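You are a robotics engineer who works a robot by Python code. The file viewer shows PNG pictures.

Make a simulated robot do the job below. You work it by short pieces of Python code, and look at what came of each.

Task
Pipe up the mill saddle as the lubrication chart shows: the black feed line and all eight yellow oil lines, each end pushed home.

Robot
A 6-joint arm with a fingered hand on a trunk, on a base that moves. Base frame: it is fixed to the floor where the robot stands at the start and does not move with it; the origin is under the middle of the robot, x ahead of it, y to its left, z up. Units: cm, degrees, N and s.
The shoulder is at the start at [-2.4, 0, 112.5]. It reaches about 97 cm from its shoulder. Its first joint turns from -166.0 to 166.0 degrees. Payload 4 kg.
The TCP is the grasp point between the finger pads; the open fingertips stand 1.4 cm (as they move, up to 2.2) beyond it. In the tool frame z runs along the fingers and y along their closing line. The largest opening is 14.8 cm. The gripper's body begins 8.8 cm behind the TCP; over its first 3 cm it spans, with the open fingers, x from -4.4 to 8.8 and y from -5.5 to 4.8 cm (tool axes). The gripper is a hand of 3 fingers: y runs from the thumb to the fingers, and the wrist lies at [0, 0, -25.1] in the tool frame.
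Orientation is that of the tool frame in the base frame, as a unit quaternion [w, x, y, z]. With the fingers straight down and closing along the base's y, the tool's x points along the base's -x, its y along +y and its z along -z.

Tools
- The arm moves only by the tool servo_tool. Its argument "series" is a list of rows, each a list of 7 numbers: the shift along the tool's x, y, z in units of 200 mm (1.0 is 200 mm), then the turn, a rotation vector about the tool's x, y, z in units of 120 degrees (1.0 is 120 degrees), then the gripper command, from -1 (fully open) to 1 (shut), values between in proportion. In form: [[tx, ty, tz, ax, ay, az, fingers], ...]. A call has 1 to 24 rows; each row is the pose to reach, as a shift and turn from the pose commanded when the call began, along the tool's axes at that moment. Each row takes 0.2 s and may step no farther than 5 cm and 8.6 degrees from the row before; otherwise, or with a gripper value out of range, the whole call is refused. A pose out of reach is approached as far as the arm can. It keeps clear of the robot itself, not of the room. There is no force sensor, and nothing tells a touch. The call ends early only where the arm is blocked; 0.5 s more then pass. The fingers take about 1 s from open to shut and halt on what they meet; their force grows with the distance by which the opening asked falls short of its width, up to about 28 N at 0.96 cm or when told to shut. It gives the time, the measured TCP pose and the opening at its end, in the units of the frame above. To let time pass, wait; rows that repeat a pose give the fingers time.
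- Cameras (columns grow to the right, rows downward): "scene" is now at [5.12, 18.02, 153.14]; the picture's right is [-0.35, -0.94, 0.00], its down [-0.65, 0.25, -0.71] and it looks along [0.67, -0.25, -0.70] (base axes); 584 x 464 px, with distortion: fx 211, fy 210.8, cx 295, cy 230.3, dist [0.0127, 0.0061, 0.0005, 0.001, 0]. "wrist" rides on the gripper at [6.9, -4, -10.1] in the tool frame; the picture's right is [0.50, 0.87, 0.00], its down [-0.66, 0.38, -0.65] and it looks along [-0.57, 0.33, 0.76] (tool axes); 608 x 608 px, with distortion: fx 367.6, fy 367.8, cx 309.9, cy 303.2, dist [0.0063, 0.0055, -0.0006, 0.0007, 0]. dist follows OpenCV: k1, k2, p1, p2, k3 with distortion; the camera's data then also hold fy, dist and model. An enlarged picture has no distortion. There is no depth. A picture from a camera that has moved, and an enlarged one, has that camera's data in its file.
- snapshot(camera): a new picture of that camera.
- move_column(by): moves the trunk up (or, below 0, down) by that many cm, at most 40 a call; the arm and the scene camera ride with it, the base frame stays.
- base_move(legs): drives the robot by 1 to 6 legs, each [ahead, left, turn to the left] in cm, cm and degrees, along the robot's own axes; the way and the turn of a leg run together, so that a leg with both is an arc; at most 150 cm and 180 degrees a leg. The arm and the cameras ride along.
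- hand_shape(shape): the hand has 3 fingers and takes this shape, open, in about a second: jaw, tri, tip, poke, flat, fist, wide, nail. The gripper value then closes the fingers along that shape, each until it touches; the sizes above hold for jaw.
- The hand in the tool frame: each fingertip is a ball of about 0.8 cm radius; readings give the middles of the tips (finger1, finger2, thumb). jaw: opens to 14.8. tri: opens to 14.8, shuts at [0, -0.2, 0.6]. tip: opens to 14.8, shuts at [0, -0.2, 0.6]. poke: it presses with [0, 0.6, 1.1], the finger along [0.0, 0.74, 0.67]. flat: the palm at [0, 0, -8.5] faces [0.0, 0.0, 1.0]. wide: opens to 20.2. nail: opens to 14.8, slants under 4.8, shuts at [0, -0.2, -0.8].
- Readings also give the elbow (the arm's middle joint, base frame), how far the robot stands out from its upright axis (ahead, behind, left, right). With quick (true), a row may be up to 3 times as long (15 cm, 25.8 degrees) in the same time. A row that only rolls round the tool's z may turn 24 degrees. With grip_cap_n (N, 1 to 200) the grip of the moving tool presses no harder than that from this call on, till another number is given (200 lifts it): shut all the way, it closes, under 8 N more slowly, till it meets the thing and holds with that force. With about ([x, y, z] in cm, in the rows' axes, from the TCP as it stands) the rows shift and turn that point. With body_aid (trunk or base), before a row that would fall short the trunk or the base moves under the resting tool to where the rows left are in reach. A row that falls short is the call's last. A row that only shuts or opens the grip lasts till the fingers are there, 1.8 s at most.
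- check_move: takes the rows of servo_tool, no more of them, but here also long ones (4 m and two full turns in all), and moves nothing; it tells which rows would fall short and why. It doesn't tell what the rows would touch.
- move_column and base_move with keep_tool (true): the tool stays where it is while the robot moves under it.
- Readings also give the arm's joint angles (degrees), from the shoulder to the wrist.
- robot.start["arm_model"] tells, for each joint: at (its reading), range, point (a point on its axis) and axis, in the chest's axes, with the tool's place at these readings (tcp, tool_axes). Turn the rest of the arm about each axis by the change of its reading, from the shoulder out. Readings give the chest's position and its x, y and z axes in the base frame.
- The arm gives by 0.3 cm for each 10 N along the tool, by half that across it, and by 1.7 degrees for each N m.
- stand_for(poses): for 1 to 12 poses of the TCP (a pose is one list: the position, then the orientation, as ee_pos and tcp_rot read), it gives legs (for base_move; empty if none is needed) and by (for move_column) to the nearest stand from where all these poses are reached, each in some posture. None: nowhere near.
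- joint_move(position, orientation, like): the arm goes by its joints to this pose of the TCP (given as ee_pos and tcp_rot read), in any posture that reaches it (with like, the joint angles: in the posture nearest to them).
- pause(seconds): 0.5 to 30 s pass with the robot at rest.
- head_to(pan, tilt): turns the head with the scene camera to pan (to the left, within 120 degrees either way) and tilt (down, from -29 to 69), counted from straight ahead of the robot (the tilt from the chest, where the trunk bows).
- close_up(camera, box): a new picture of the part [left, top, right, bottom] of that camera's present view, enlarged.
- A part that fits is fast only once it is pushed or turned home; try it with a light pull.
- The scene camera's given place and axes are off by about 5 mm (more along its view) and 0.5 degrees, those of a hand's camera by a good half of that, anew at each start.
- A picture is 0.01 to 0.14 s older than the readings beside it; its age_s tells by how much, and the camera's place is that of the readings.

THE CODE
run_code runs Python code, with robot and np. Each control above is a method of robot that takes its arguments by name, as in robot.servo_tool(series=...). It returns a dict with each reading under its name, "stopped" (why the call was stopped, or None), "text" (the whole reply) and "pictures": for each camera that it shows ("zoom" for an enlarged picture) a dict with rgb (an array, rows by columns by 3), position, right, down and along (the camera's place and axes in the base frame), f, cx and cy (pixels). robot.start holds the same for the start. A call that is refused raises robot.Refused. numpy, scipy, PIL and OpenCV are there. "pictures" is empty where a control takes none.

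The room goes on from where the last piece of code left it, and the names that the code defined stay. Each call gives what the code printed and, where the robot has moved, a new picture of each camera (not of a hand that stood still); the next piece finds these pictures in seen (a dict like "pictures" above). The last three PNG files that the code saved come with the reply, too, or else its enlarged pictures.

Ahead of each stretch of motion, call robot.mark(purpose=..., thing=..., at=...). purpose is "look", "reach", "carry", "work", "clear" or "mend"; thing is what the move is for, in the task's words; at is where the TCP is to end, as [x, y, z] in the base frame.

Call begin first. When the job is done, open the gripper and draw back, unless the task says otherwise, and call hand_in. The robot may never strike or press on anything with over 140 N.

Request:
begin()

```text
The code runs in /workdir/runs/start0.
t: 0.0
ee_pos: [34.62, -1.18, 120.77]
tcp_rot: [-0.001, 0.001, 1.0, 0.0]
width: 14.8
shape: jaw
fingertips: [[7.05, 4.1, 0.59], [-7.07, 4.08, 0.69], [-0.02, -8.24, 0.6]]
joint angles: [2.0, -9.6, 0.0, 105.3, 0.3, 76.8, -92.0]
elbow: [0.04, 0.2, 150.15]
trunk travel left (down, up): [-27.5, 4.2]
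robot x, y, heading: [-0.21, 0.05, -0.2]
stands out: [42.8, 27.8, 35.7, 26.0]
chest position: [-5.34, 0.04, 112.92]
chest axes: [[0.9912, 0.0, -0.1322], [0.0, 1.0, 0.0], [0.1322, 0.0, 0.9912]]
head pan, tilt: [-20.7, 44.4]
at 0 s; pictures: scene, wrist
```

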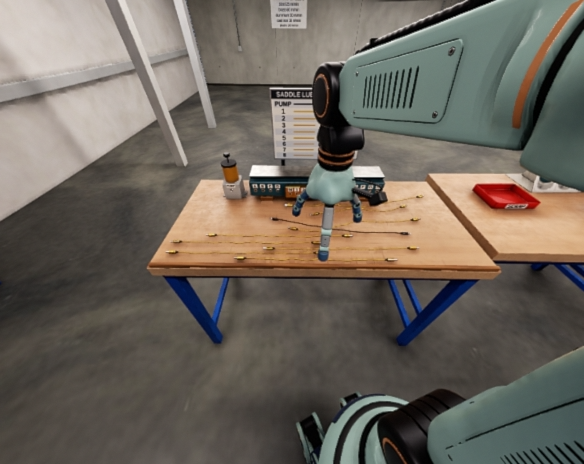

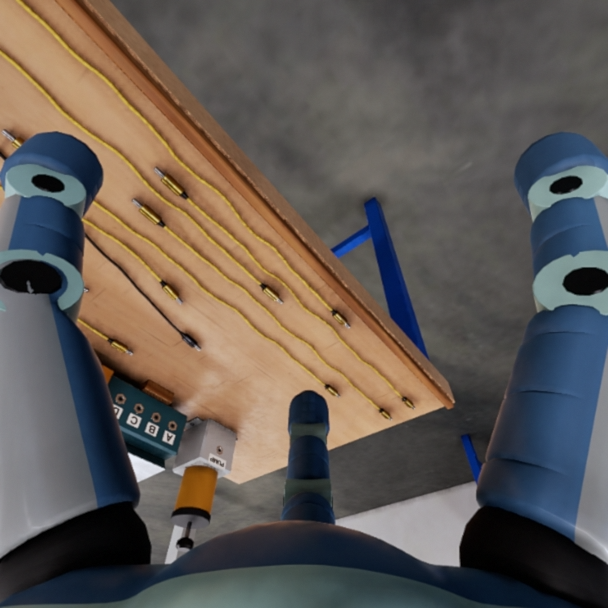

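```python
import json
print(robot.start.keys())
for k,v in robot.start.items():
    if k not in('pictures','text'): print(k,v)
for c,p in robot.start['pictures'].items():
    print(c,{k:v for k,v in p.items() if k!='rgb'})
r=robot.close_up(camera='scene',box=[240,70,400,200])
r=robot.close_up(camera='scene',box=[140,140,320,290])
r=robot.close_up(camera='scene',box=[280,140,460,290])
```

```text
dict_keys(['stopped', 'text', 't', 'ee_pos', 'tcp_rot', 'width', 'shape', 'fingertips', 'joint angles', 'elbow', 'trunk travel left (down, up)', 'robot x, y, heading', 'stands out', 'chest position', 'chest axes', 'head pan, tilt', 'pictures', 'arm_model'])
stopped None
t 0.0
ee_pos [34.62, -1.18, 120.77]
tcp_rot [-0.001, 0.001, 1.0, 0.0]
width 14.8
shape jaw
fingertips [[7.05, 4.1, 0.59], [-7.07, 4.08, 0.69], [-0.02, -8.24, 0.6]]
joint angles [2.0, -9.6, 0.0, 105.3, 0.3, 76.8, -92.0]
elbow [0.04, 0.2, 150.15]
trunk travel left (down, up) [-27.5, 4.2]
robot x, y, heading [-0.21, 0.05, -0.2]
stands out [42.8, 27.8, 35.7, 26.0]
chest position [-5.34, 0.04, 112.92]
chest axes [[0.9912, 0.0, -0.1322], [0.0, 1.0, 0.0], [0.1322, 0.0, 0.9912]]
head pan, tilt [-20.7, 44.4]
arm_model {'at': [2.0, -9.62, 0.0, 105.25, 0.27, 76.76, -92.05], 'range': [[-164.0, 164.0], [-84.0, 118.0], [0.0, 0.0], [2.0, 147.0], [-164.0, 164.0], [-115.0, 115.0], [-172.0, 172.0]], 'point': [[3.0, 0.0, -16.75], [3.0, 0.0, 0.0], [1.12, 0.07, 11.07], [0.49, 0.09, 37.55], [11.87, -0.31, 40.25], [35.24, -1.13, 37.94], [36.17, -1.13, 31.0]], 'axis': [[0.0, 0.0, -1.0], [0.0349, 0.9994, 0.0], [0.0, 0.0, 0.0], [0.0349, 0.9994, 0.0], [0.9946, -0.0348, -0.0982], [0.0354, 0.9994, 0.0047], [0.1325, 0.0, -0.9912]], 'slides': [False, False, False, False, False, False, False], 'tcp': [38.56, -1.13, 13.09], 'tool_axes': [[-0.9912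, 0.0, -0.1325], [0.0, 1.0, 0.0], [0.1325, 0.0, -0.9912]]}
scene {'position': array([  5.12,  18.02, 153.14]), 'right': array([-0.353 , -0.9356,  0.    ]), 'down': array([-0.6549,  0.2471, -0.7142]), 'along': array([ 0.6682, -0.2521, -0.7   ]), 'f': 211.0, 'cx': 295.0, 'cy': 230.3, 'fy': 210.8, 'dist': array([0.0127, 0.0061, 0.0005, 0.001 , 0.    ]), 'model': 'radial', 'age_s': 0.118}
wrist {'position': array([ 27.56,  -5.22, 131.11]), 'right': array([-5.002e-01,  8.659e-01, -3.000e-04]), 'down': array([0.6547, 0.3785, 0.6543]), 'along': array([ 0.5667,  0.3272, -0.7562]), 'f': 367.6, 'cx': 309.9, 'cy': 303.2, 'fy': 367.8, 'dist': array([ 0.0063,  0.0055, -0.0006,  0.0007,  0.    ]), 'model': 'radial', 'age_s': 0.116}
at 0 s; pictures: 002_zoom.png, 003_zoom.png, 004_zoom.png
```

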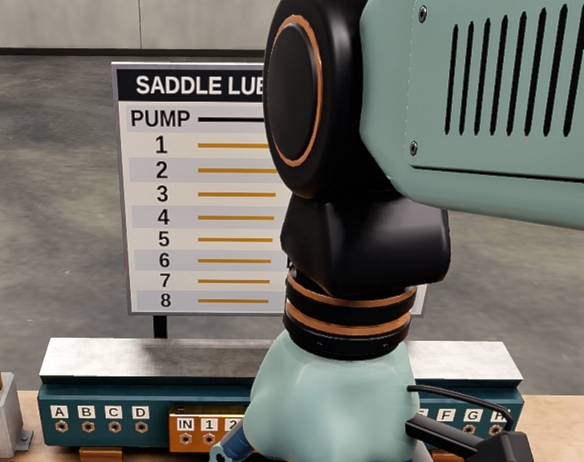

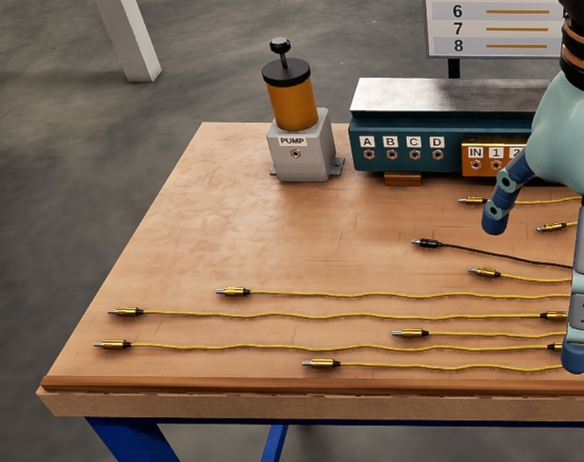

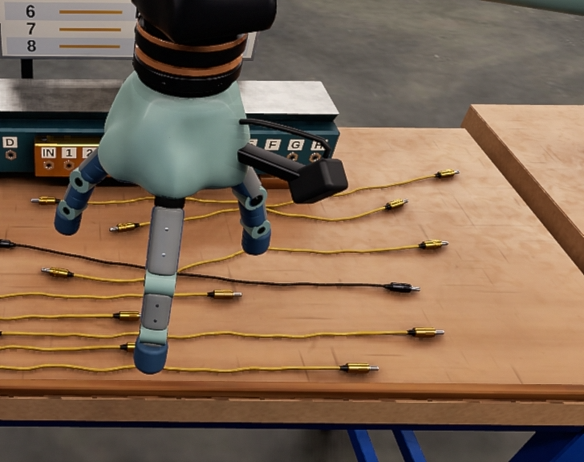

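```python
import cv2
from PIL import Image, ImageDraw
from scipy.spatial.transform import Rotation as Rot
np.set_printoptions(precision=2,suppress=True,linewidth=150)
def ray(p,uv):
    u,v=uv
    if p.get('dist') is not None and np.any(np.array(p['dist'])!=0):
        K=np.array([[p['f'],0,p['cx']],[0,p.get('fy',p['f']),p['cy']],[0,0,1.]])
        x,y=cv2.undistortPoints(np.array([[[u,v]]],float),K,np.array(p['dist'],float))[0,0]
    else:
        x=(u-p['cx'])/p['f']; y=(v-p['cy'])/p.get('fy',p['f'])
    d=x*np.array(p['right'])+y*np.array(p['down'])+np.array(p['along'])
    return np.array(p['position'],float),d/np.linalg.norm(d)
def proj(p,X):
    X=np.atleast_2d(np.array(X,float))-np.array(p['position'])
    c=np.c_[X@p['right'],X@p['down'],X@p['along']]
    K=np.array([[p['f'],0,p['cx']],[0,p.get('fy',p['f']),p['cy']],[0,0,1.]])
    d=p.get('dist'); d=np.zeros(5) if d is None else np.array(d,float)
    o=cv2.projectPoints(c,np.zeros(3),np.zeros(3),K,d)[0][:,0]
    return o[0] if len(o)==1 else o
def onz(p,uv,z):
    o,d=ray(p,uv); return o+d*(z-o[2])/d[2]
def tri(obs):
    A=np.zeros((3,3));b=np.zeros(3);rs=[]
    for p,uv in obs:
        o,d=ray(p,uv);M=np.eye(3)-np.outer(d,d);A+=M;b+=M@o;rs.append((o,d))
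    X=np.linalg.solve(A,b)
    return X,[round(float(np.linalg.norm(np.cross(X-o,d))),2) for o,d in rs]
def save(p,name): Image.fromarray(np.asarray(p['rgb']).astype(np.uint8)).save(name)
def zoom(cam,box):
    return robot.close_up(camera=cam,box=[int(b) for b in box])['pictures']['zoom']
S0=robot.start['pictures']['scene'];W0=robot.start['pictures']['wrist']
z1=zoom('wrist',[280,270,460,450])
z2=zoom('wrist',[80,360,260,540])
z3=zoom('scene',[140,205,240,285])
print({k:v for k,v in z1.items() if k!='rgb'})
```

```text
{'position': array([ 27.56,  -5.22, 131.11]), 'right': array([-0.5 ,  0.87, -0.  ]), 'down': array([0.65, 0.38, 0.65]), 'along': array([ 0.57,  0.33, -0.76]), 'f': 1242.9, 'cx': 101.3, 'cy': 112.1, 'age_s': 0.116}
at 0 s; pictures: 005_zoom.png, 006_zoom.png, 007_zoom.png
```

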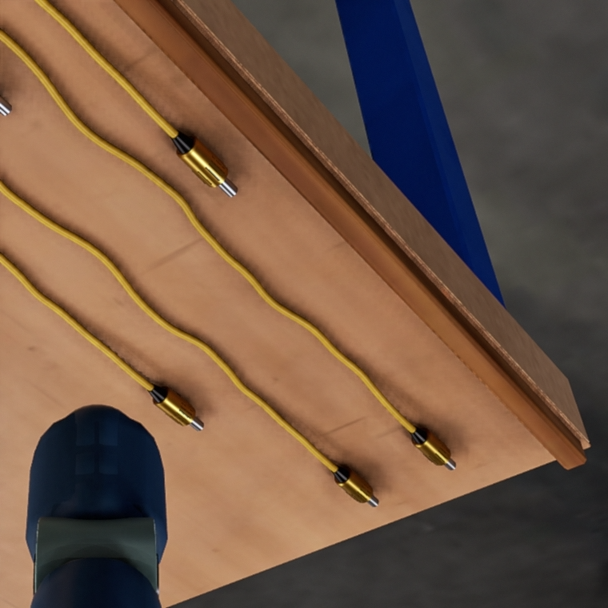

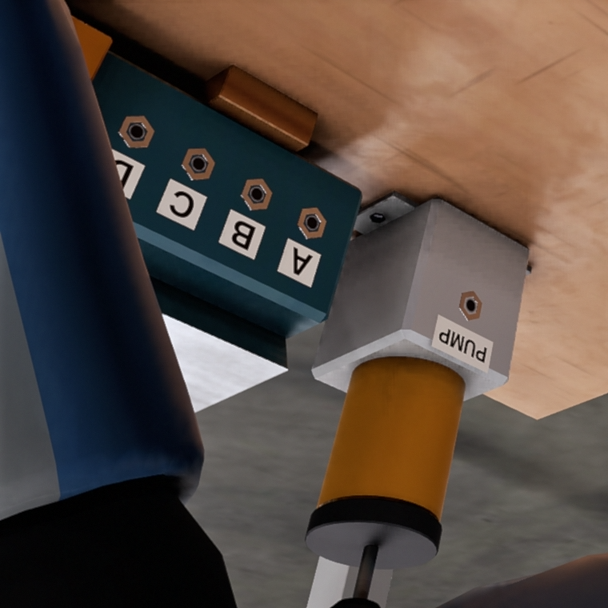

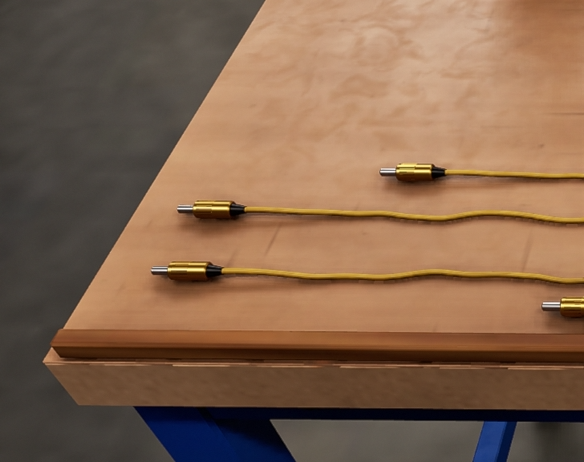

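```python
z4=zoom('scene',[215,145,305,217])
print(z3['rgb'].shape)
for a,b in [((456,467),(151,271)),((379,504),(177,209)),((203,428),(380,172)),((236,194),(542,306))]:
    print(tri([(z1,a),(z3,b)]))
```

```text
(462, 584, 3)
(array([74.69, 47.4 , 87.23]), [0.04, 0.04])
(array([80.49, 45.97, 87.16]), [0.05, 0.05])
(array([79.44, 31.8 , 86.95]), [0.04, 0.04])
(array([61.92, 22.31, 87.16]), [0.09, 0.09])
at 0 s; pictures: 008_zoom.png
```

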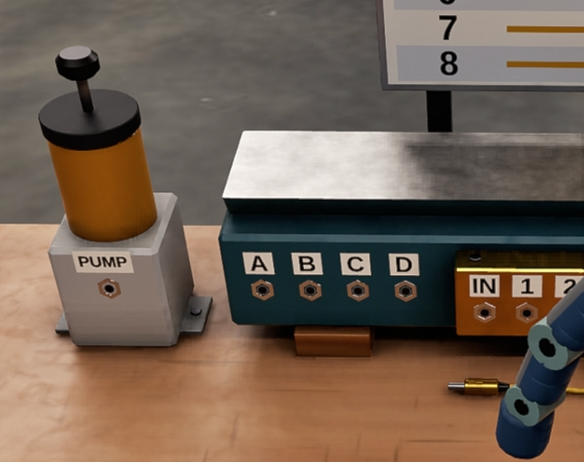

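```python
for n,a,b in [('P',(470,305),(109,289)),('A',(312,222),(262,290)),('B',(257,193),(310,290)),('C',(198,163),(358,291)),('D',(137,131),(405,291))]:
    print(n,tri([(z2,a),(z4,b)]))
for uv in [(148,268),(499,272),(201,180),(428,182)]:
    print(uv,onz(S0,uv,86.3))
```

```text
P (array([103.75,  16.03,  91.38]), [0.08, 0.08])
A (array([99.66,  4.43, 91.07]), [0.05, 0.05])
B (array([98.37,  0.77, 90.98]), [0.03, 0.03])
C (array([97.11, -2.91, 90.85]), [0.07, 0.07])
D (array([96.05, -6.56, 90.63]), [0.05, 0.05])
(148, 268) [69.52 53.56 86.3 ]
(499, 272) [ 21.62 -68.96  86.3 ]
(201, 180) [128.87  31.27  86.3 ]
(428, 182) [ 79.31 -93.04  86.3 ]
at 0 s; pictures: none, as the robot has not moved
```

```python
za=zoom('scene',[230,190,330,270])
zb=zoom('scene',[330,185,430,265])
zc=zoom('scene',[260,300,470,464])
```

```text
at 0 s; pictures: 009_zoom.png, 010_zoom.png, 011_zoom.png
```

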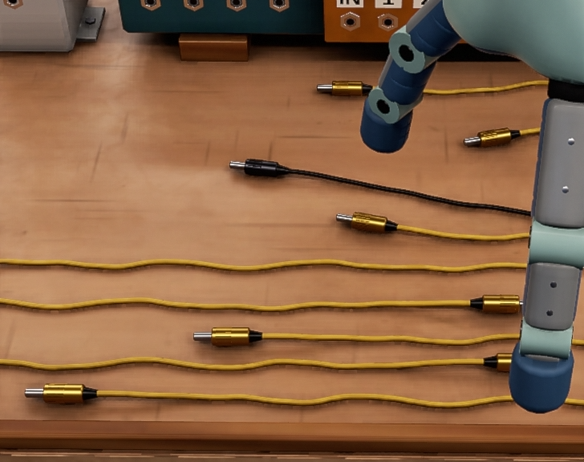

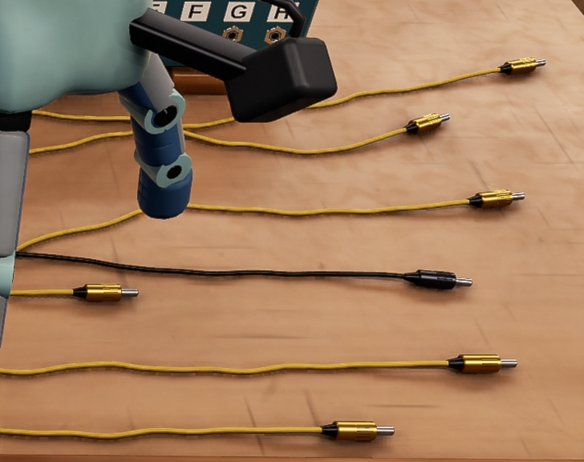

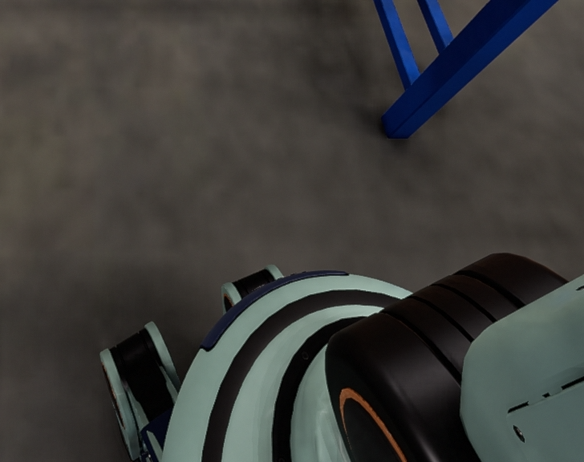

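```python
th=np.radians(-21.0)
def setT(t):
    global th,RT
    th=t; RT=np.array([[np.cos(t),-np.sin(t),0],[np.sin(t),np.cos(t),0],[0,0,1]])
setT(th)
T=lambda X: np.array(X,float)@RT      # base -> bench (u,v,z)
B=lambda X: np.array(X,float)@RT.T    # bench -> base
for n,X in [('P',[103.75,16.03,91.38]),('A',[99.66,4.43,91.07]),('B',[98.37,.77,90.98]),('C',[97.11,-2.91,90.85]),('D',[96.05,-6.56,90.63])]: print(n,T(X))
for uv in [(148,268),(499,272),(201,180),(428,182)]: print(uv,T(onz(S0,uv,86.3)))
L={'y1':((za,(317,89)),(zb,(546,62))),'y2':((za,(464,142)),(zb,(451,117))),'k':((za,(230,165)),(zb,(473,283))),'y3':((za,(337,217)),(zb,(525,196))),
'y4':((z3,(380,172)),(zb,(138,293))),'y5':((z3,(177,209)),(za,(535,305))),'y6':((za,(193,337)),(zb,(518,363))),'y7':((z3,(151,271)),(za,(550,362))),'y8':((za,(25,393)),(zb,(394,431)))}
for n,(a,b) in L.items():
    A=T(onz(*a,87.1));Bb=T(onz(*b,87.1));print(n,A,Bb,np.linalg.norm(A-Bb))
for n,p,uv in [('IN',z4,(484,313)),('1',z4,(527,313)),('G',zb,(233,35)),('H',zb,(276,35)),('A',z4,(262,290)),('D',z4,(405,291))]:
    print(n,T(onz(p,uv,91)))
for uv,z in [((245,288),10),((130,350),10)]:
    print(onz(zc,uv,z))
```

```text
P [91.11 52.15 91.38]
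A [91.45 39.85 91.07]
B [91.56 35.97 90.98]
C [91.7  32.08 90.85]
D [92.02 28.3  90.63]
(148, 268) [45.71 74.92 86.3 ]
(499, 272) [ 44.89 -56.63  86.3 ]
(201, 180) [109.11  75.38  86.3 ]
(428, 182) [107.39 -58.44  86.3 ]
y1 [83.76 24.56 87.1 ] [ 92.57 -49.71  87.1 ] 74.79981116986492
y2 [76.61 11.94 87.1 ] [ 84.2  -37.79  87.1 ] 50.30674956249926
k [73.58 31.29 87.1 ] [ 63.66 -31.81  87.1 ] 63.873111803635915
y3 [67.45 22.31 87.1 ] [ 73.7  -39.93  87.1 ] 62.55301231702127
y4 [62.67 58.09 87.1 ] [62.45 -6.15 87.1 ] 64.24156635020981
y5 [58.79 71.85 87.1 ] [58.23  7.57 87.1 ] 64.27606609145445
y6 [55.02 32.2  87.1 ] [ 55.65 -31.93  87.1 ] 64.13131894338714
y7 [52.9  71.15 87.1 ] [52.87  6.99 87.1 ] 64.16589017474266
y8 [49.93 43.1  87.1 ] [ 49.52 -21.02  87.1 ] 64.12132230878554
IN [88.32 21.76 91.  ]
1 [88.34 18.34 91.  ]
G [ 91.01 -19.34  91.  ]
H [ 91.03 -23.2   91.  ]
A [91.46 39.87 91.  ]
D [91.38 28.24 91.  ]
[ 12.06 -14.35  10.  ]
[11.67  9.49 10.  ]
at 0 s; pictures: none, as the robot has not moved
```

```python
zp=zoom('wrist',[115,145,215,245])
zf=zoom('wrist',[408,110,608,310])
zg=zoom('scene',[285,180,375,270])
```

```text
at 0 s; pictures: 012_zoom.png, 013_zoom.png, 014_zoom.png
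```

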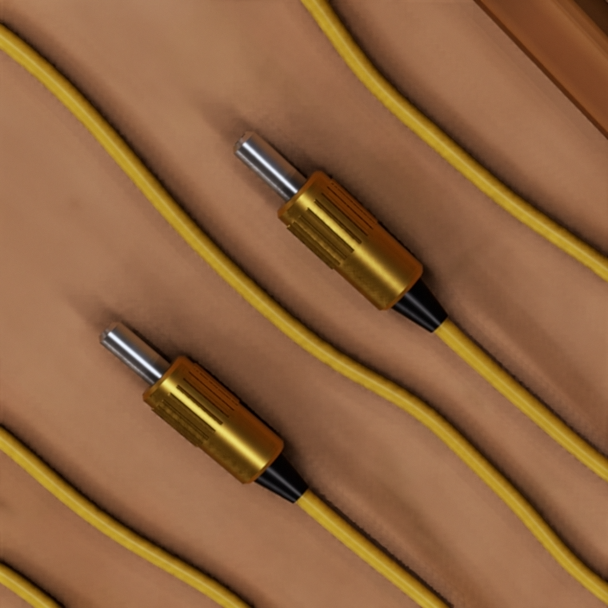

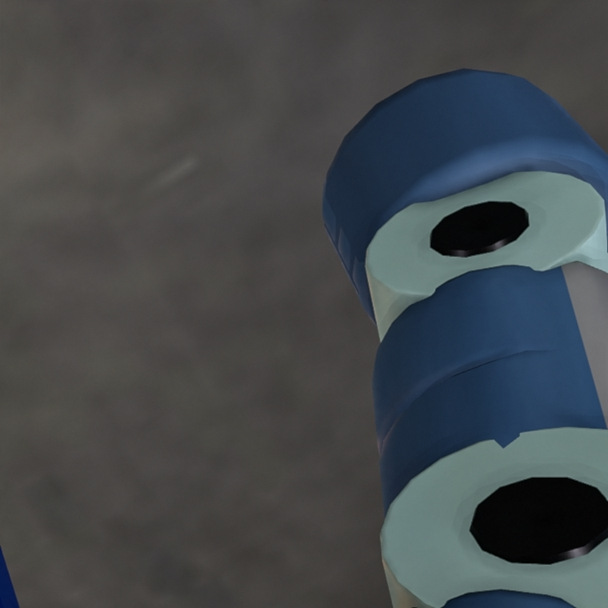

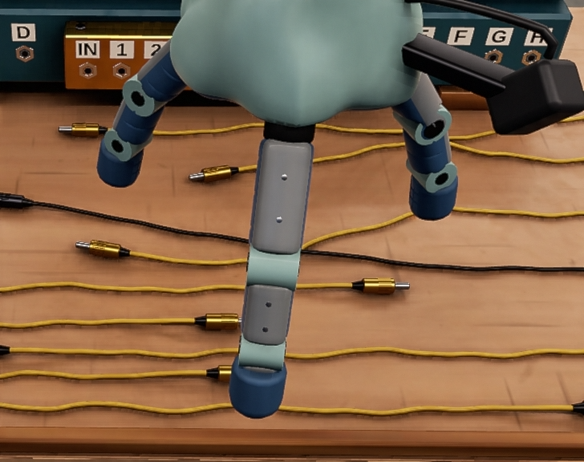

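```python
pts={'tip':(242,138),'front':(298,192),'rear':(407,290),'boot':(440,326),'s1':(343,272),'s2':(388,222),'t1':(255,172),'t2':(273,152),'c1':(490,392),'c2':(505,373)}
P={k:T(onz(zp,v,87.1)) for k,v in pts.items()}
for k,v in P.items(): print(k,v)
def q_from_R(R):
    x,y,z,w=Rot.from_matrix(R).as_quat(); return [float(w),float(x),float(y),float(z)]
def R_from_q(q): return Rot.from_quat([q[1],q[2],q[3],q[0]]).as_matrix()
R0=np.diag([-1.,1,-1])
def Rz(d): return Rot.from_euler('z',d,degrees=True).as_matrix()
def Ry(d): return Rot.from_euler('y',d,degrees=True).as_matrix()
def Rx(d): return Rot.from_euler('x',d,degrees=True).as_matrix()
def pose(p,yaw=0,tilt=0): return [float(a) for a in B(p)]+q_from_R(RT@Rz(yaw)@Ry(-tilt)@R0)
for tilt in(0,15,30):
    print(tilt,robot.stand_for(poses=[pose([88,52,91],0,tilt),pose([88,-23,91],0,tilt)])['text'])
    print(tilt,robot.stand_for(poses=[pose([88,40,91],0,tilt),pose([88,-5,91],0,tilt)])['text'])
    print(tilt,robot.stand_for(poses=[pose([88,10,91],0,tilt)])['text'])
```

```text
tip [52.53  6.22 87.1 ]
front [52.57  7.58 87.1 ]
rear [52.53 10.26 87.1 ]
boot [52.63 11.2  87.1 ]
s1 [53.24  9.19 87.1 ]
s2 [51.67  9.1  87.1 ]
t1 [52.9   6.79 87.1 ]
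t2 [52.28  6.77 87.1 ]
c1 [53.   12.83 87.1 ]
c2 [52.41 12.74 87.1 ]
0 legs: [[52.5, 0.0, 0.0]]
by: -20.0
0 legs: [[52.5, 0.0, 0.0]]
by: -20.0
0 legs: [[30.0, -15.0, 0.0]]
by: 0.0
15 legs: [[52.5, 0.0, 0.0]]
by: -20.0
15 legs: [[37.5, 7.5, 0.0]]
by: 0.0
15 legs: [[30.0, 0.0, 0.0]]
by: 0.0
30 legs: [[45.0, 0.0, 0.0]]
by: -20.0
30 legs: [[30.0, 7.5, 0.0]]
by: 0.0
30 legs: [[22.5, 0.0, 0.0]]
by: 0.0
at 0 s; pictures: scene, wrist
```

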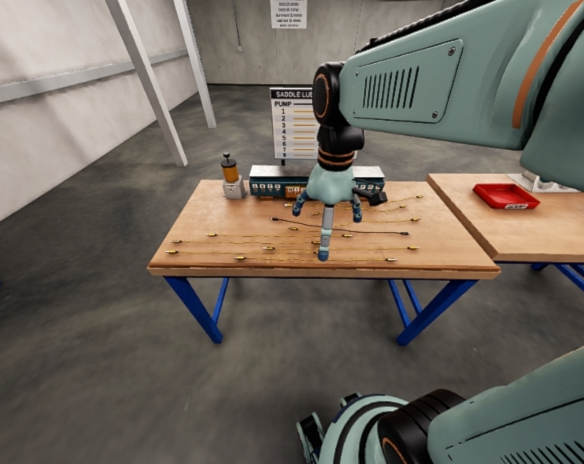

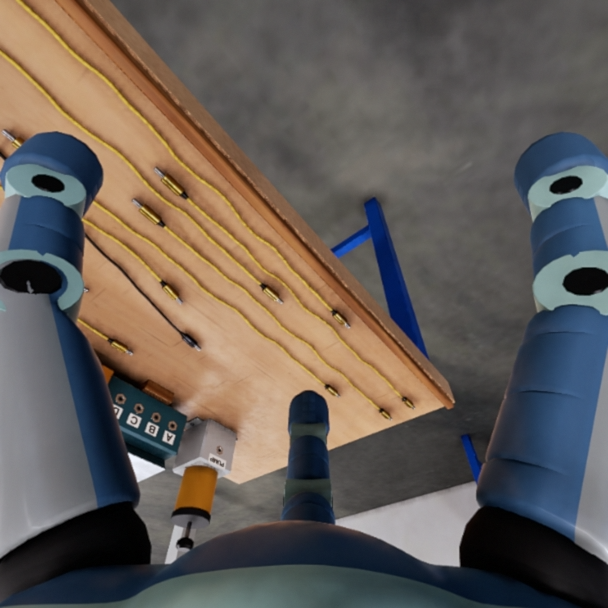

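```python
for z in (86,82):
    print(z,[tuple(np.round(onz(zc,uv,z)[:2],1)) for uv in [(165,455),(200,345),(250,292),(300,274),(350,274),(410,292)]])
AM=robot.start['arm_model']
def fk(q,chest_p,chest_R,AM=AM,full=False):
    R=np.eye(3);t=np.zeros(3);pts=[]
    for i in range(7):
        a=np.array(AM['axis'][i],float);p=np.array(AM['point'][i],float)
        pts.append(chest_p+chest_R@(R@p+t))
        if np.linalg.norm(a)<.5: continue
        Ri=Rot.from_rotvec(a/np.linalg.norm(a)*np.radians(q[i]-AM['at'][i])).as_matrix()
        t=t+R@(p-Ri@p);R=R@Ri
    P=chest_p+chest_R@(R@np.array(AM['tcp'])+t);Rt=chest_R@R@np.array(AM['tool_axes']).T
    return (P,Rt,pts) if full else (P,Rt)
cp=np.array(robot.start['chest position']);cR=np.array(robot.start['chest axes']).T
print(fk(robot.start['joint angles'],cp,cR,full=True))
```

```text
86 [(np.float64(1.7), np.float64(13.8)), (np.float64(6.4), np.float64(8.4)), (np.float64(8.0), np.float64(2.6)), (np.float64(7.5), np.float64(-2.3)), (np.float64(5.9), np.float64(-6.6)), (np.float64(3.0), np.float64(-10.7))]
82 [(np.float64(1.5), np.float64(13.6)), (np.float64(6.5), np.float64(7.8)), (np.float64(8.1), np.float64(1.6)), (np.float64(7.6), np.float64(-3.5)), (np.float64(5.9), np.float64(-8.0)), (np.float64(2.8), np.float64(-12.4))]
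(array([ 34.57,  -1.08, 120.75]), array([[-1.,  0., -0.],
       [ 0.,  1.,  0.],
       [ 0.,  0., -1.]]), [array([-4.58,  0.04, 95.92]), array([ -2.37,   0.04, 112.52]), array([ -2.76,   0.11, 123.74]), array([  0.12,   0.13, 150.07]), array([ 11.76,  -0.27, 151.23]), array([ 34.61,  -1.09, 145.82]), array([ 34.6 ,  -1.09, 138.82])])
at 0 s; pictures: none, as the robot has not moved
```

```python
from scipy.optimize import least_squares
F1=np.array([np.sqrt(3)/2,.5,0])   # finger1's radial direction in the tool frame
# grip frame in tool axes: e (towards finger1), l, z
GT=np.c_[F1,np.cross([0,0,1.],F1),[0,0,1.]]
def Rgrip(yaw,tilt):
    """tool orientation in bench axes: plug heading yaw, hand leaning back by tilt"""
    t=np.radians(tilt);d=np.array([np.cos(np.radians(yaw)),np.sin(np.radians(yaw)),0]);up=np.array([0,0,1.])
    e=np.cos(t)*d+np.sin(t)*up;z=np.sin(t)*d-np.cos(t)*up
    return np.c_[e,np.cross(z,e),z]@GT.T
rng=np.array(AM['range']);idx=[0,1,3,4,5,6]
def ik(P,R,q0,cp,cR):
    def f(x):
        q=np.zeros(7);q[idx]=x;p,r=fk(q,cp,cR)
        return np.r_[p-P,20*Rot.from_matrix(r@R.T).as_rotvec()]
    s=least_squares(f,np.clip(np.array(q0,float)[idx],rng[idx,0]+.01,rng[idx,1]-.01),bounds=(rng[idx,0],rng[idx,1]),max_nfev=60)
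    q=np.zeros(7);q[idx]=s.x;return q,np.linalg.norm(s.fun)
def test(su,sv,tilt=47):
    c=cp+np.array([su,sv,0])
    for n,p,yaw in [('P',(88,52,91),0),('A',(88,40,91),0),('IN',(85,22,90),0),('8',(85,-5,90),0),('H',(88,-23,91),0),
       ('L1l',(84,21,87),90),('L1r',(84,-34,87),-90),('L2l',(77,9,87),90),('L2r',(88,-40,87),-90),('Kl',(73,28,87),80),('Kr',(64,-28,87),-90),('L5l',(59,68,87),90),('L5r',(58,11,87),-90),('L4r',(62,-3,87),-90),('L6l',(55,29,87),90),('L8l',(50,40,87),90),('L8r',(50,-18,87),-90)]:
        q,e=ik(np.array(p,float),Rgrip(yaw,tilt),[0,40,0,80,-yaw*.4,40,58-yaw*.7],c,cR)
        print(n,q.round(0),round(e,2))
test(24,10)
```

```text
P [-41.  56.   0.  68. -75.  34. 159.] 0.0
A [-32.  46.   0.  87. -92.  26. 172.] 0.71
IN [-15.  36.   0. 111.  30. -25.  41.] 0.0
8 [ 18.  37.   0. 110. -38. -25.  84.] 0.0
H [ 34.  48.   0.  84.  93.  27. -55.] 0.0
L1l [  7.  57.   0.  70.  54.  66. -69.] 0.0
L1r [ 22.  65.   0.  52. -56.  51. 164.] 0.0
L2l [ 19.  52.   0.  82.  51.  69. -81.] 0.0
L2r [ 26.  84.   0.  12. -45.  60. 142.] 1.07
Kl [  0.  41.   0. 107.  77.  48. -87.] 0.0
Kr [ 28.  40.   0. 101. -61.  37. 172.] 4.81
L5l [-46.  49.   0.  93.  97.  26. -75.] 0.0
L5r [-13.  30.   0. 115. -29.  51. 172.] 11.58
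L4r [  3.  32.   0. 112. -41.  46. 172.] 8.95
L6l [  -1.   33.    0.  135.   88.   47. -115.] 0.0
L8l [ -22.   33.    0.  140.  113.   45. -122.] 0.0
L8r [ 29.  25.   0. 128. -58.  29. 172.] 8.73
at 0 s; pictures: none, as the robot has not moved
```

```python
VIEWS=[]
def show(r,keys=('stopped','t','ee_pos','tcp_rot','width','fingertips','joint angles')):
    print({k:r.get(k) for k in keys})
def arc_leg(dx,dy,dth):
    t=np.radians(dth)
    if abs(t)<1e-4: return [dx,dy,dth]
    M=np.array([[np.sin(t),-(1-np.cos(t))],[1-np.cos(t),np.sin(t)]])/t
    a=np.linalg.solve(M,[dx,dy]);return [float(a[0]),float(a[1]),float(dth)]
g=B([26,9,0]);leg=arc_leg(g[0],g[1],-21.0);print(g,leg)
robot.mark(purpose='reach',thing='lines on the bench',at=[float(x) for x in B([60.6,7.8,120.8])])
r=robot.base_move(legs=[leg]);print(r['text']);last=r
```

```text
[27.5  -0.92  0.  ] [27.3576204374918, 4.134272628563726, -21.0]
t: 2.3
ee_pos: [58.99, -14.34, 120.71]
tcp_rot: [-0.001, 0.183, 0.983, 0.0]
width: 14.8
shape: jaw
fingertips: [[7.05, 4.1, 0.59], [-7.07, 4.08, 0.69], [-0.02, -8.24, 0.6]]
joint angles: [2.0, -9.6, 0.0, 105.2, 0.3, 76.8, -92.0]
elbow: [27.0, -0.99, 150.37]
trunk travel left (down, up): [-27.5, 4.2]
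robot x, y, heading: [27.01, -0.74, -20.9]
stands out: [42.9, 27.7, 35.7, 26.0]
chest position: [22.11, 1.1, 112.95]
chest axes: [[0.925, -0.3559, -0.1327], [0.3591, 0.9333, -0.0001], [0.1239, -0.0476, 0.9912]]
head pan, tilt: [-20.7, 44.4]
at 2 s; pictures: scene, wrist
```

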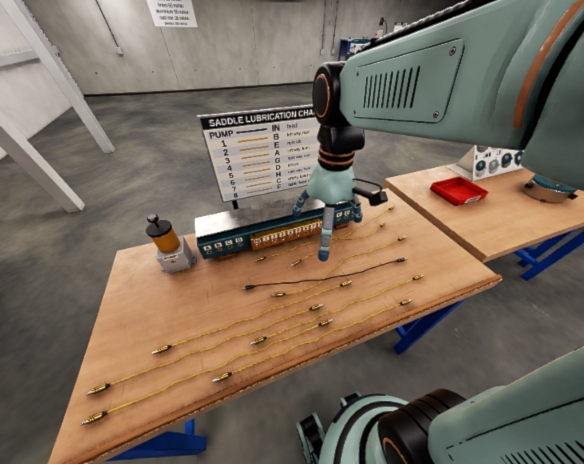

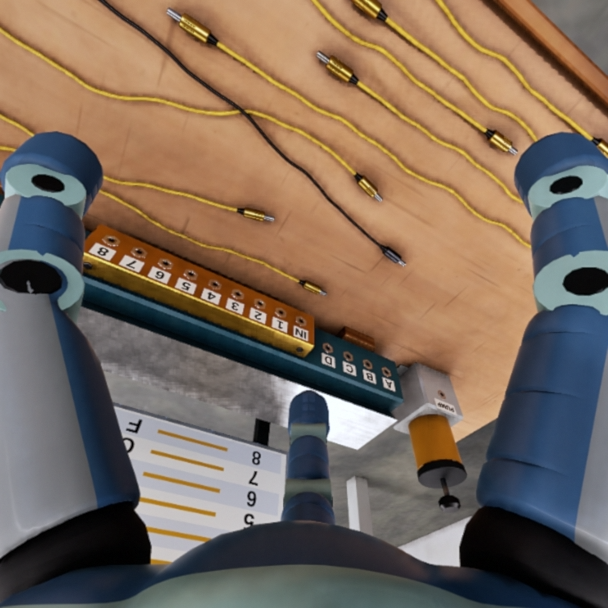

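```python
S1=seen['scene'];W1=seen['wrist'];st1=last
c1=zoom('scene',[195,100,335,210])
c2=zoom('scene',[140,195,270,290])
c3=zoom('scene',[245,190,375,290])
```

```text
at 2 s; pictures: 027_zoom.png, 028_zoom.png, 029_zoom.png
```

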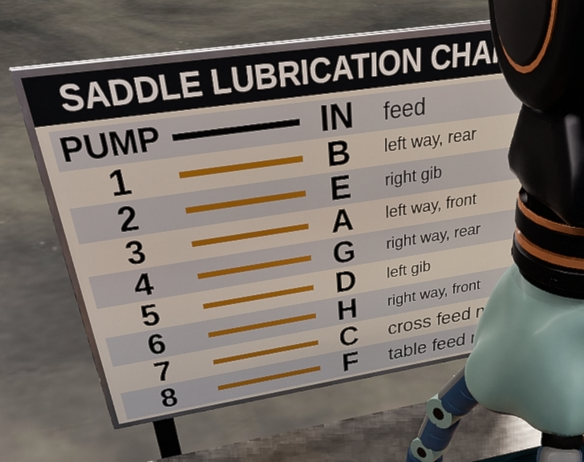

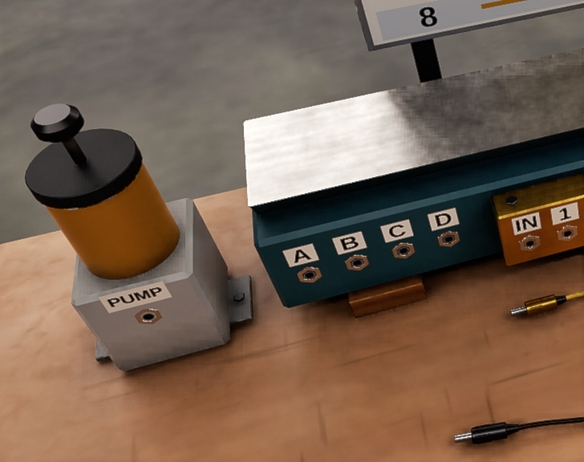

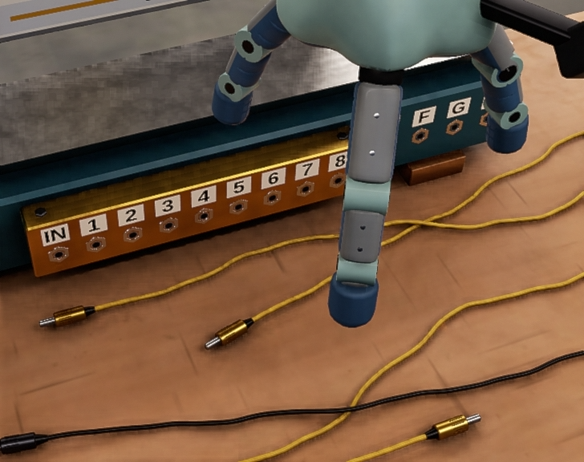

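```python
w1=zoom('wrist',[75,195,245,365])
w2=zoom('wrist',[220,200,380,360])
w3=zoom('wrist',[305,290,465,450])
```

```text
at 2 s; pictures: 030_zoom.png, 031_zoom.png, 032_zoom.png
```

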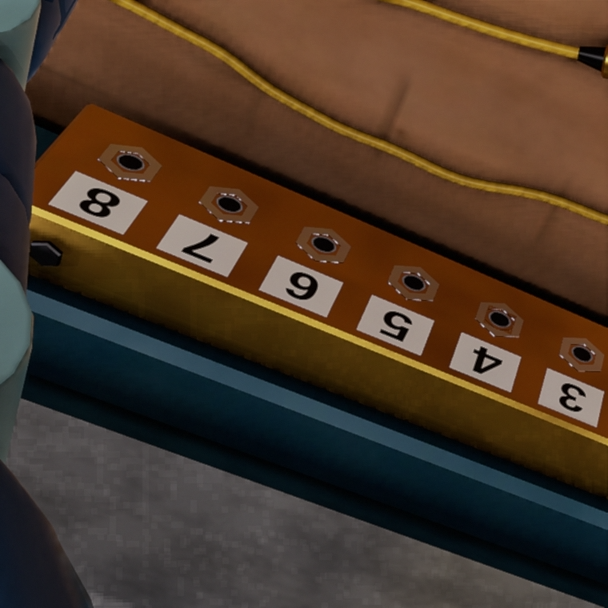

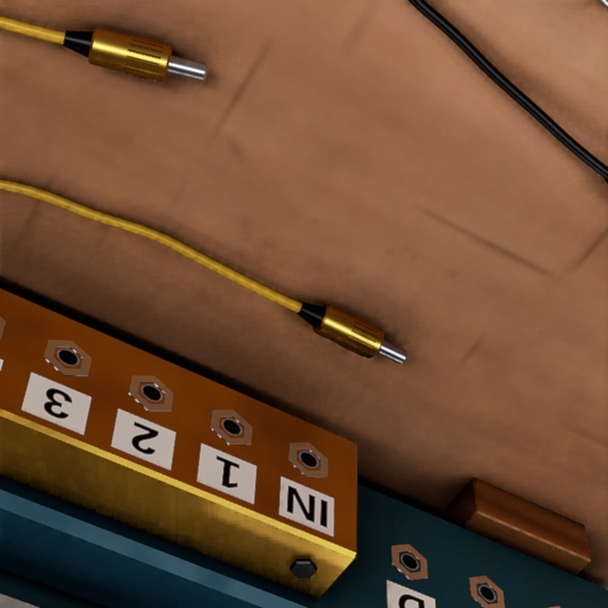

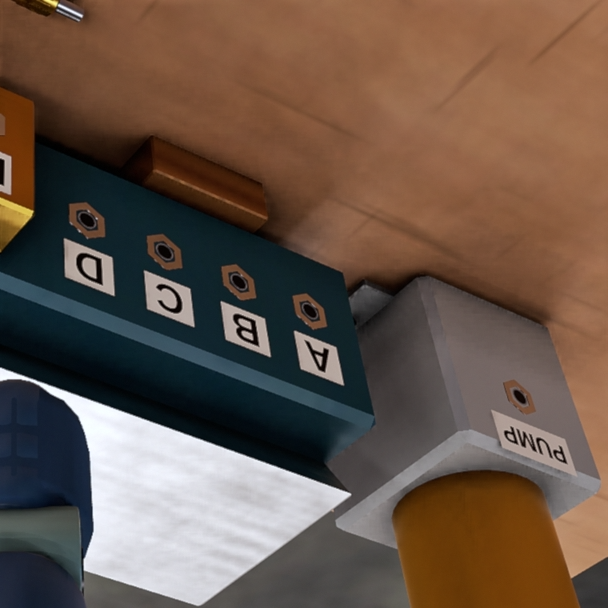

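```python
np.set_printoptions(precision=3,suppress=True,linewidth=150)
def camR(p): return np.c_[p['right'],p['down'],p['along']]
for s,w in((robot.start,W0),(st1,W1)):
    R=R_from_q(s['tcp_rot']);print(R.T@(w['position']-np.array(s['ee_pos'])));print(R.T@camR(w))
    print(fk(s['joint angles'],np.array(s['chest position']),np.array(s['chest axes']).T)[0],s['ee_pos'])
def hole(p,uv,rad=16):
    g=np.asarray(p['rgb']).astype(float).max(2);u,v=int(uv[0]),int(uv[1])
    sub=g[max(v-rad,0):v+rad+1,max(u-rad,0):u+rad+1];u0,v0=max(u-rad,0),max(v-rad,0)
    c=g[v-2:v+3,u-2:u+3].mean();thr=c+0.35*(np.median(sub)-c)
    n,lab=cv2.connectedComponents((sub<thr).astype(np.uint8),connectivity=4);m=lab==lab[v-v0,u-u0]
    ys,xs=np.nonzero(m);return np.array([xs.mean()+u0,ys.mean()+v0]),len(xs)
OBS=[]  # (name, picture, uv, camera, stand id)
def addp(p,cam,sid,d,rad=16):
    for n,uv in d.items():
        c,a=hole(p,uv,rad);print(n,c.round(1),a,end='; ');OBS.append((n,p,c,cam,sid))
    print()
addp(z2,'w',0,{'P':(470,305),'A':(312,222),'B':(257,193),'C':(198,163),'D':(137,131)})
addp(z4,'s',0,{'P':(109,289),'A':(262,290),'B':(310,290),'C':(358,291),'D':(405,291),'IN':(484,313),'1':(527,313)},10)
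addp(c2,'s',1,{'P':(148,316),'A':(309,274),'B':(357,262),'C':(403,251),'D':(448,239),'IN':(530,242),'1':(570,232)},10)
addp(c3,'s',1,{'2':(134,234),'3':(169,225),'4':(204,216),'5':(238,207),'6':(272,198),'7':(305,189),'8':(337,180),'F':(422,134),'G':(454,126)},8)
addp(w1,'w',1,{'8':(129,162),'7':(229,204),'6':(323,244),'5':(413,282),'4':(499,319)},22)
addp(w2,'w',1,{'3':(67,357),'2':(151,392),'1':(231,427),'IN':(309,459)},22)
addp(w3,'w',1,{'D':(87,219),'C':(165,251),'B':(239,282),'A':(310,311),'P':(520,397)},20)
addp(zb,'s',0,{'G':(233,35)},8)
for n in ['P','A','B','C','D','IN','1','2','3','4','5','6','7','8','G']:
    o=[(p,uv) for m,p,uv,c,s in OBS if m==n];X,e=tri(o);print(n,T(X),e)
```

```text
[  7.073  -4.054 -10.326]
[[ 0.502 -0.653 -0.568]
 [ 0.865  0.38   0.328]
 [ 0.001 -0.656  0.755]]
[ 34.571  -1.076 120.754] [34.62, -1.18, 120.77]
[  7.06   -3.984 -10.375]
[[ 0.5   -0.654 -0.568]
 [ 0.866  0.379  0.326]
 [ 0.002 -0.655  0.755]]
[ 59.009 -14.294 120.825] [58.99, -14.34, 120.71]
P [470.4 305. ] 70; A [311.9 222.5] 73; B [256.5 193.7] 82; C [198.2 163.4] 92; D [136.3 131.3] 103; 
P [108.8 288.2] 46; A [262.2 289.6] 40; B [310.  290.1] 38; C [357.5 290.5] 42; D [405.4 291. ] 45; IN [484.4 312.5] 44; 1 [526.4 312.8] 44; 
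P [147.8 316.3] 45; A [309.2 274.9] 32; B [356.8 262.2] 30; C [403.1 250.3] 30; D [448.3 238.9] 27; IN [529.5 243.1] 31; 1 [567.2 233.3] 37; 
2 [132.4 234.8] 32; 3 [168.5 225. ] 26; 4 [203.5 215.8] 28; 5 [238.1 206.5] 27; 6 [272.1 197.6] 27; 7 [305.2 188.8] 26; 8 [337.6 180.2] 27; F [419.7 135.7] 29; G [454.  126.7] 22; 
8 [130.2 161.9] 224; 7 [229. 204.] 208; 6 [323.4 244.1] 196; 5 [413.3 282.3] 177; 4 [499.2 319. ] 165; 
3 [ 67.7 356.8] 172; 2 [151.3 392.4] 166; 1 [231.4 426.6] 151; IN [308.1 459.1] 140; 
D [ 86.7 219.7] 108; C [164.1 251.4] 98; B [238.4 281.5] 92; A [309.6 310.6] 88; P [519.4 396.5] 93; 
G [231.5  35.4] 36; 
P [89.242 51.214 92.46 ] [0.38, 0.32, 0.08, 0.22]
A [89.151 38.98  92.42 ] [0.36, 0.38, 0.09, 0.23]
B [89.145 35.171 92.399] [0.36, 0.39, 0.08, 0.25]
C [89.158 31.385 92.359] [0.36, 0.42, 0.09, 0.25]
D [89.132 27.574 92.341] [0.36, 0.43, 0.08, 0.26]
IN [86.056 21.303 92.382] [0.4, 0.15, 0.31]
1 [86.021 18.02  92.383] [0.43, 0.14, 0.34]
2 [86.192 14.537 92.014] [0.15, 0.15]
3 [86.224 11.207 91.95 ] [0.16, 0.16]
4 [86.344  7.879 91.782] [0.17, 0.17]
5 [86.432  4.521 91.646] [0.18, 0.18]
6 [86.532  1.14  91.49 ] [0.19, 0.19]
7 [86.726 -2.287 91.227] [0.2, 0.2]
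8 [86.977 -5.769 90.902] [0.22, 0.22]
G [ 87.614 -17.937  93.381] [0.17, 0.17]
at 2 s; pictures: none, as the robot has not moved
```

```python
c4=zoom('scene',[330,195,430,275])
c5=zoom('scene',[235,245,365,348])
w4=zoom('wrist',[150,0,420,270])
```

```text
at 2 s; pictures: 033_zoom.png, 034_zoom.png, 035_zoom.png
```

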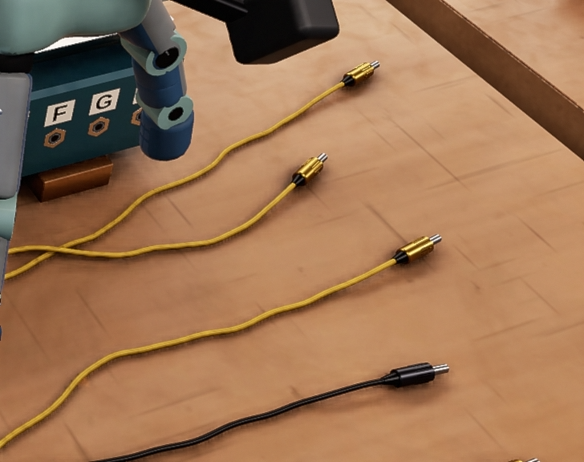

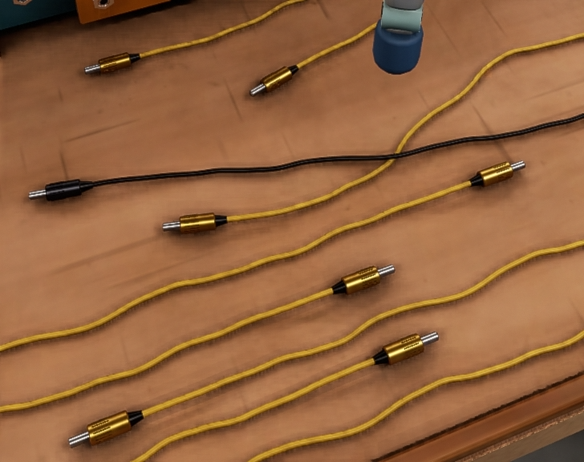

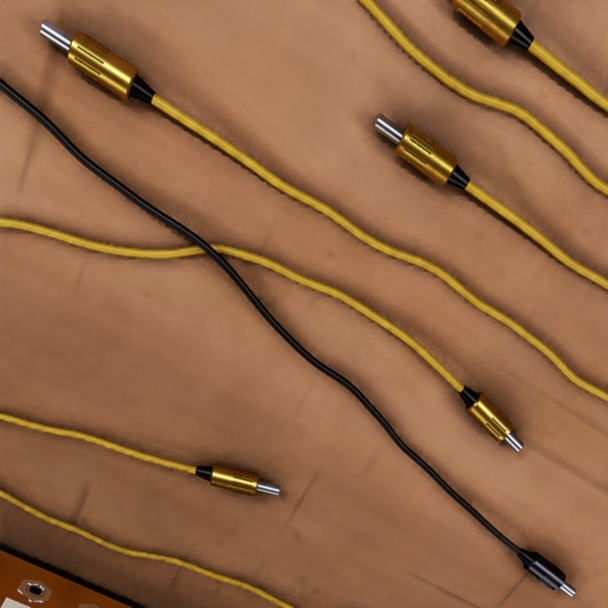

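```python
c6=zoom('scene',[70,320,240,440])
c7=zoom('scene',[320,250,440,345])
c8=zoom('scene',[318,222,358,254])
```

```text
at 2 s; pictures: 036_zoom.png, 037_zoom.png, 038_zoom.png
```

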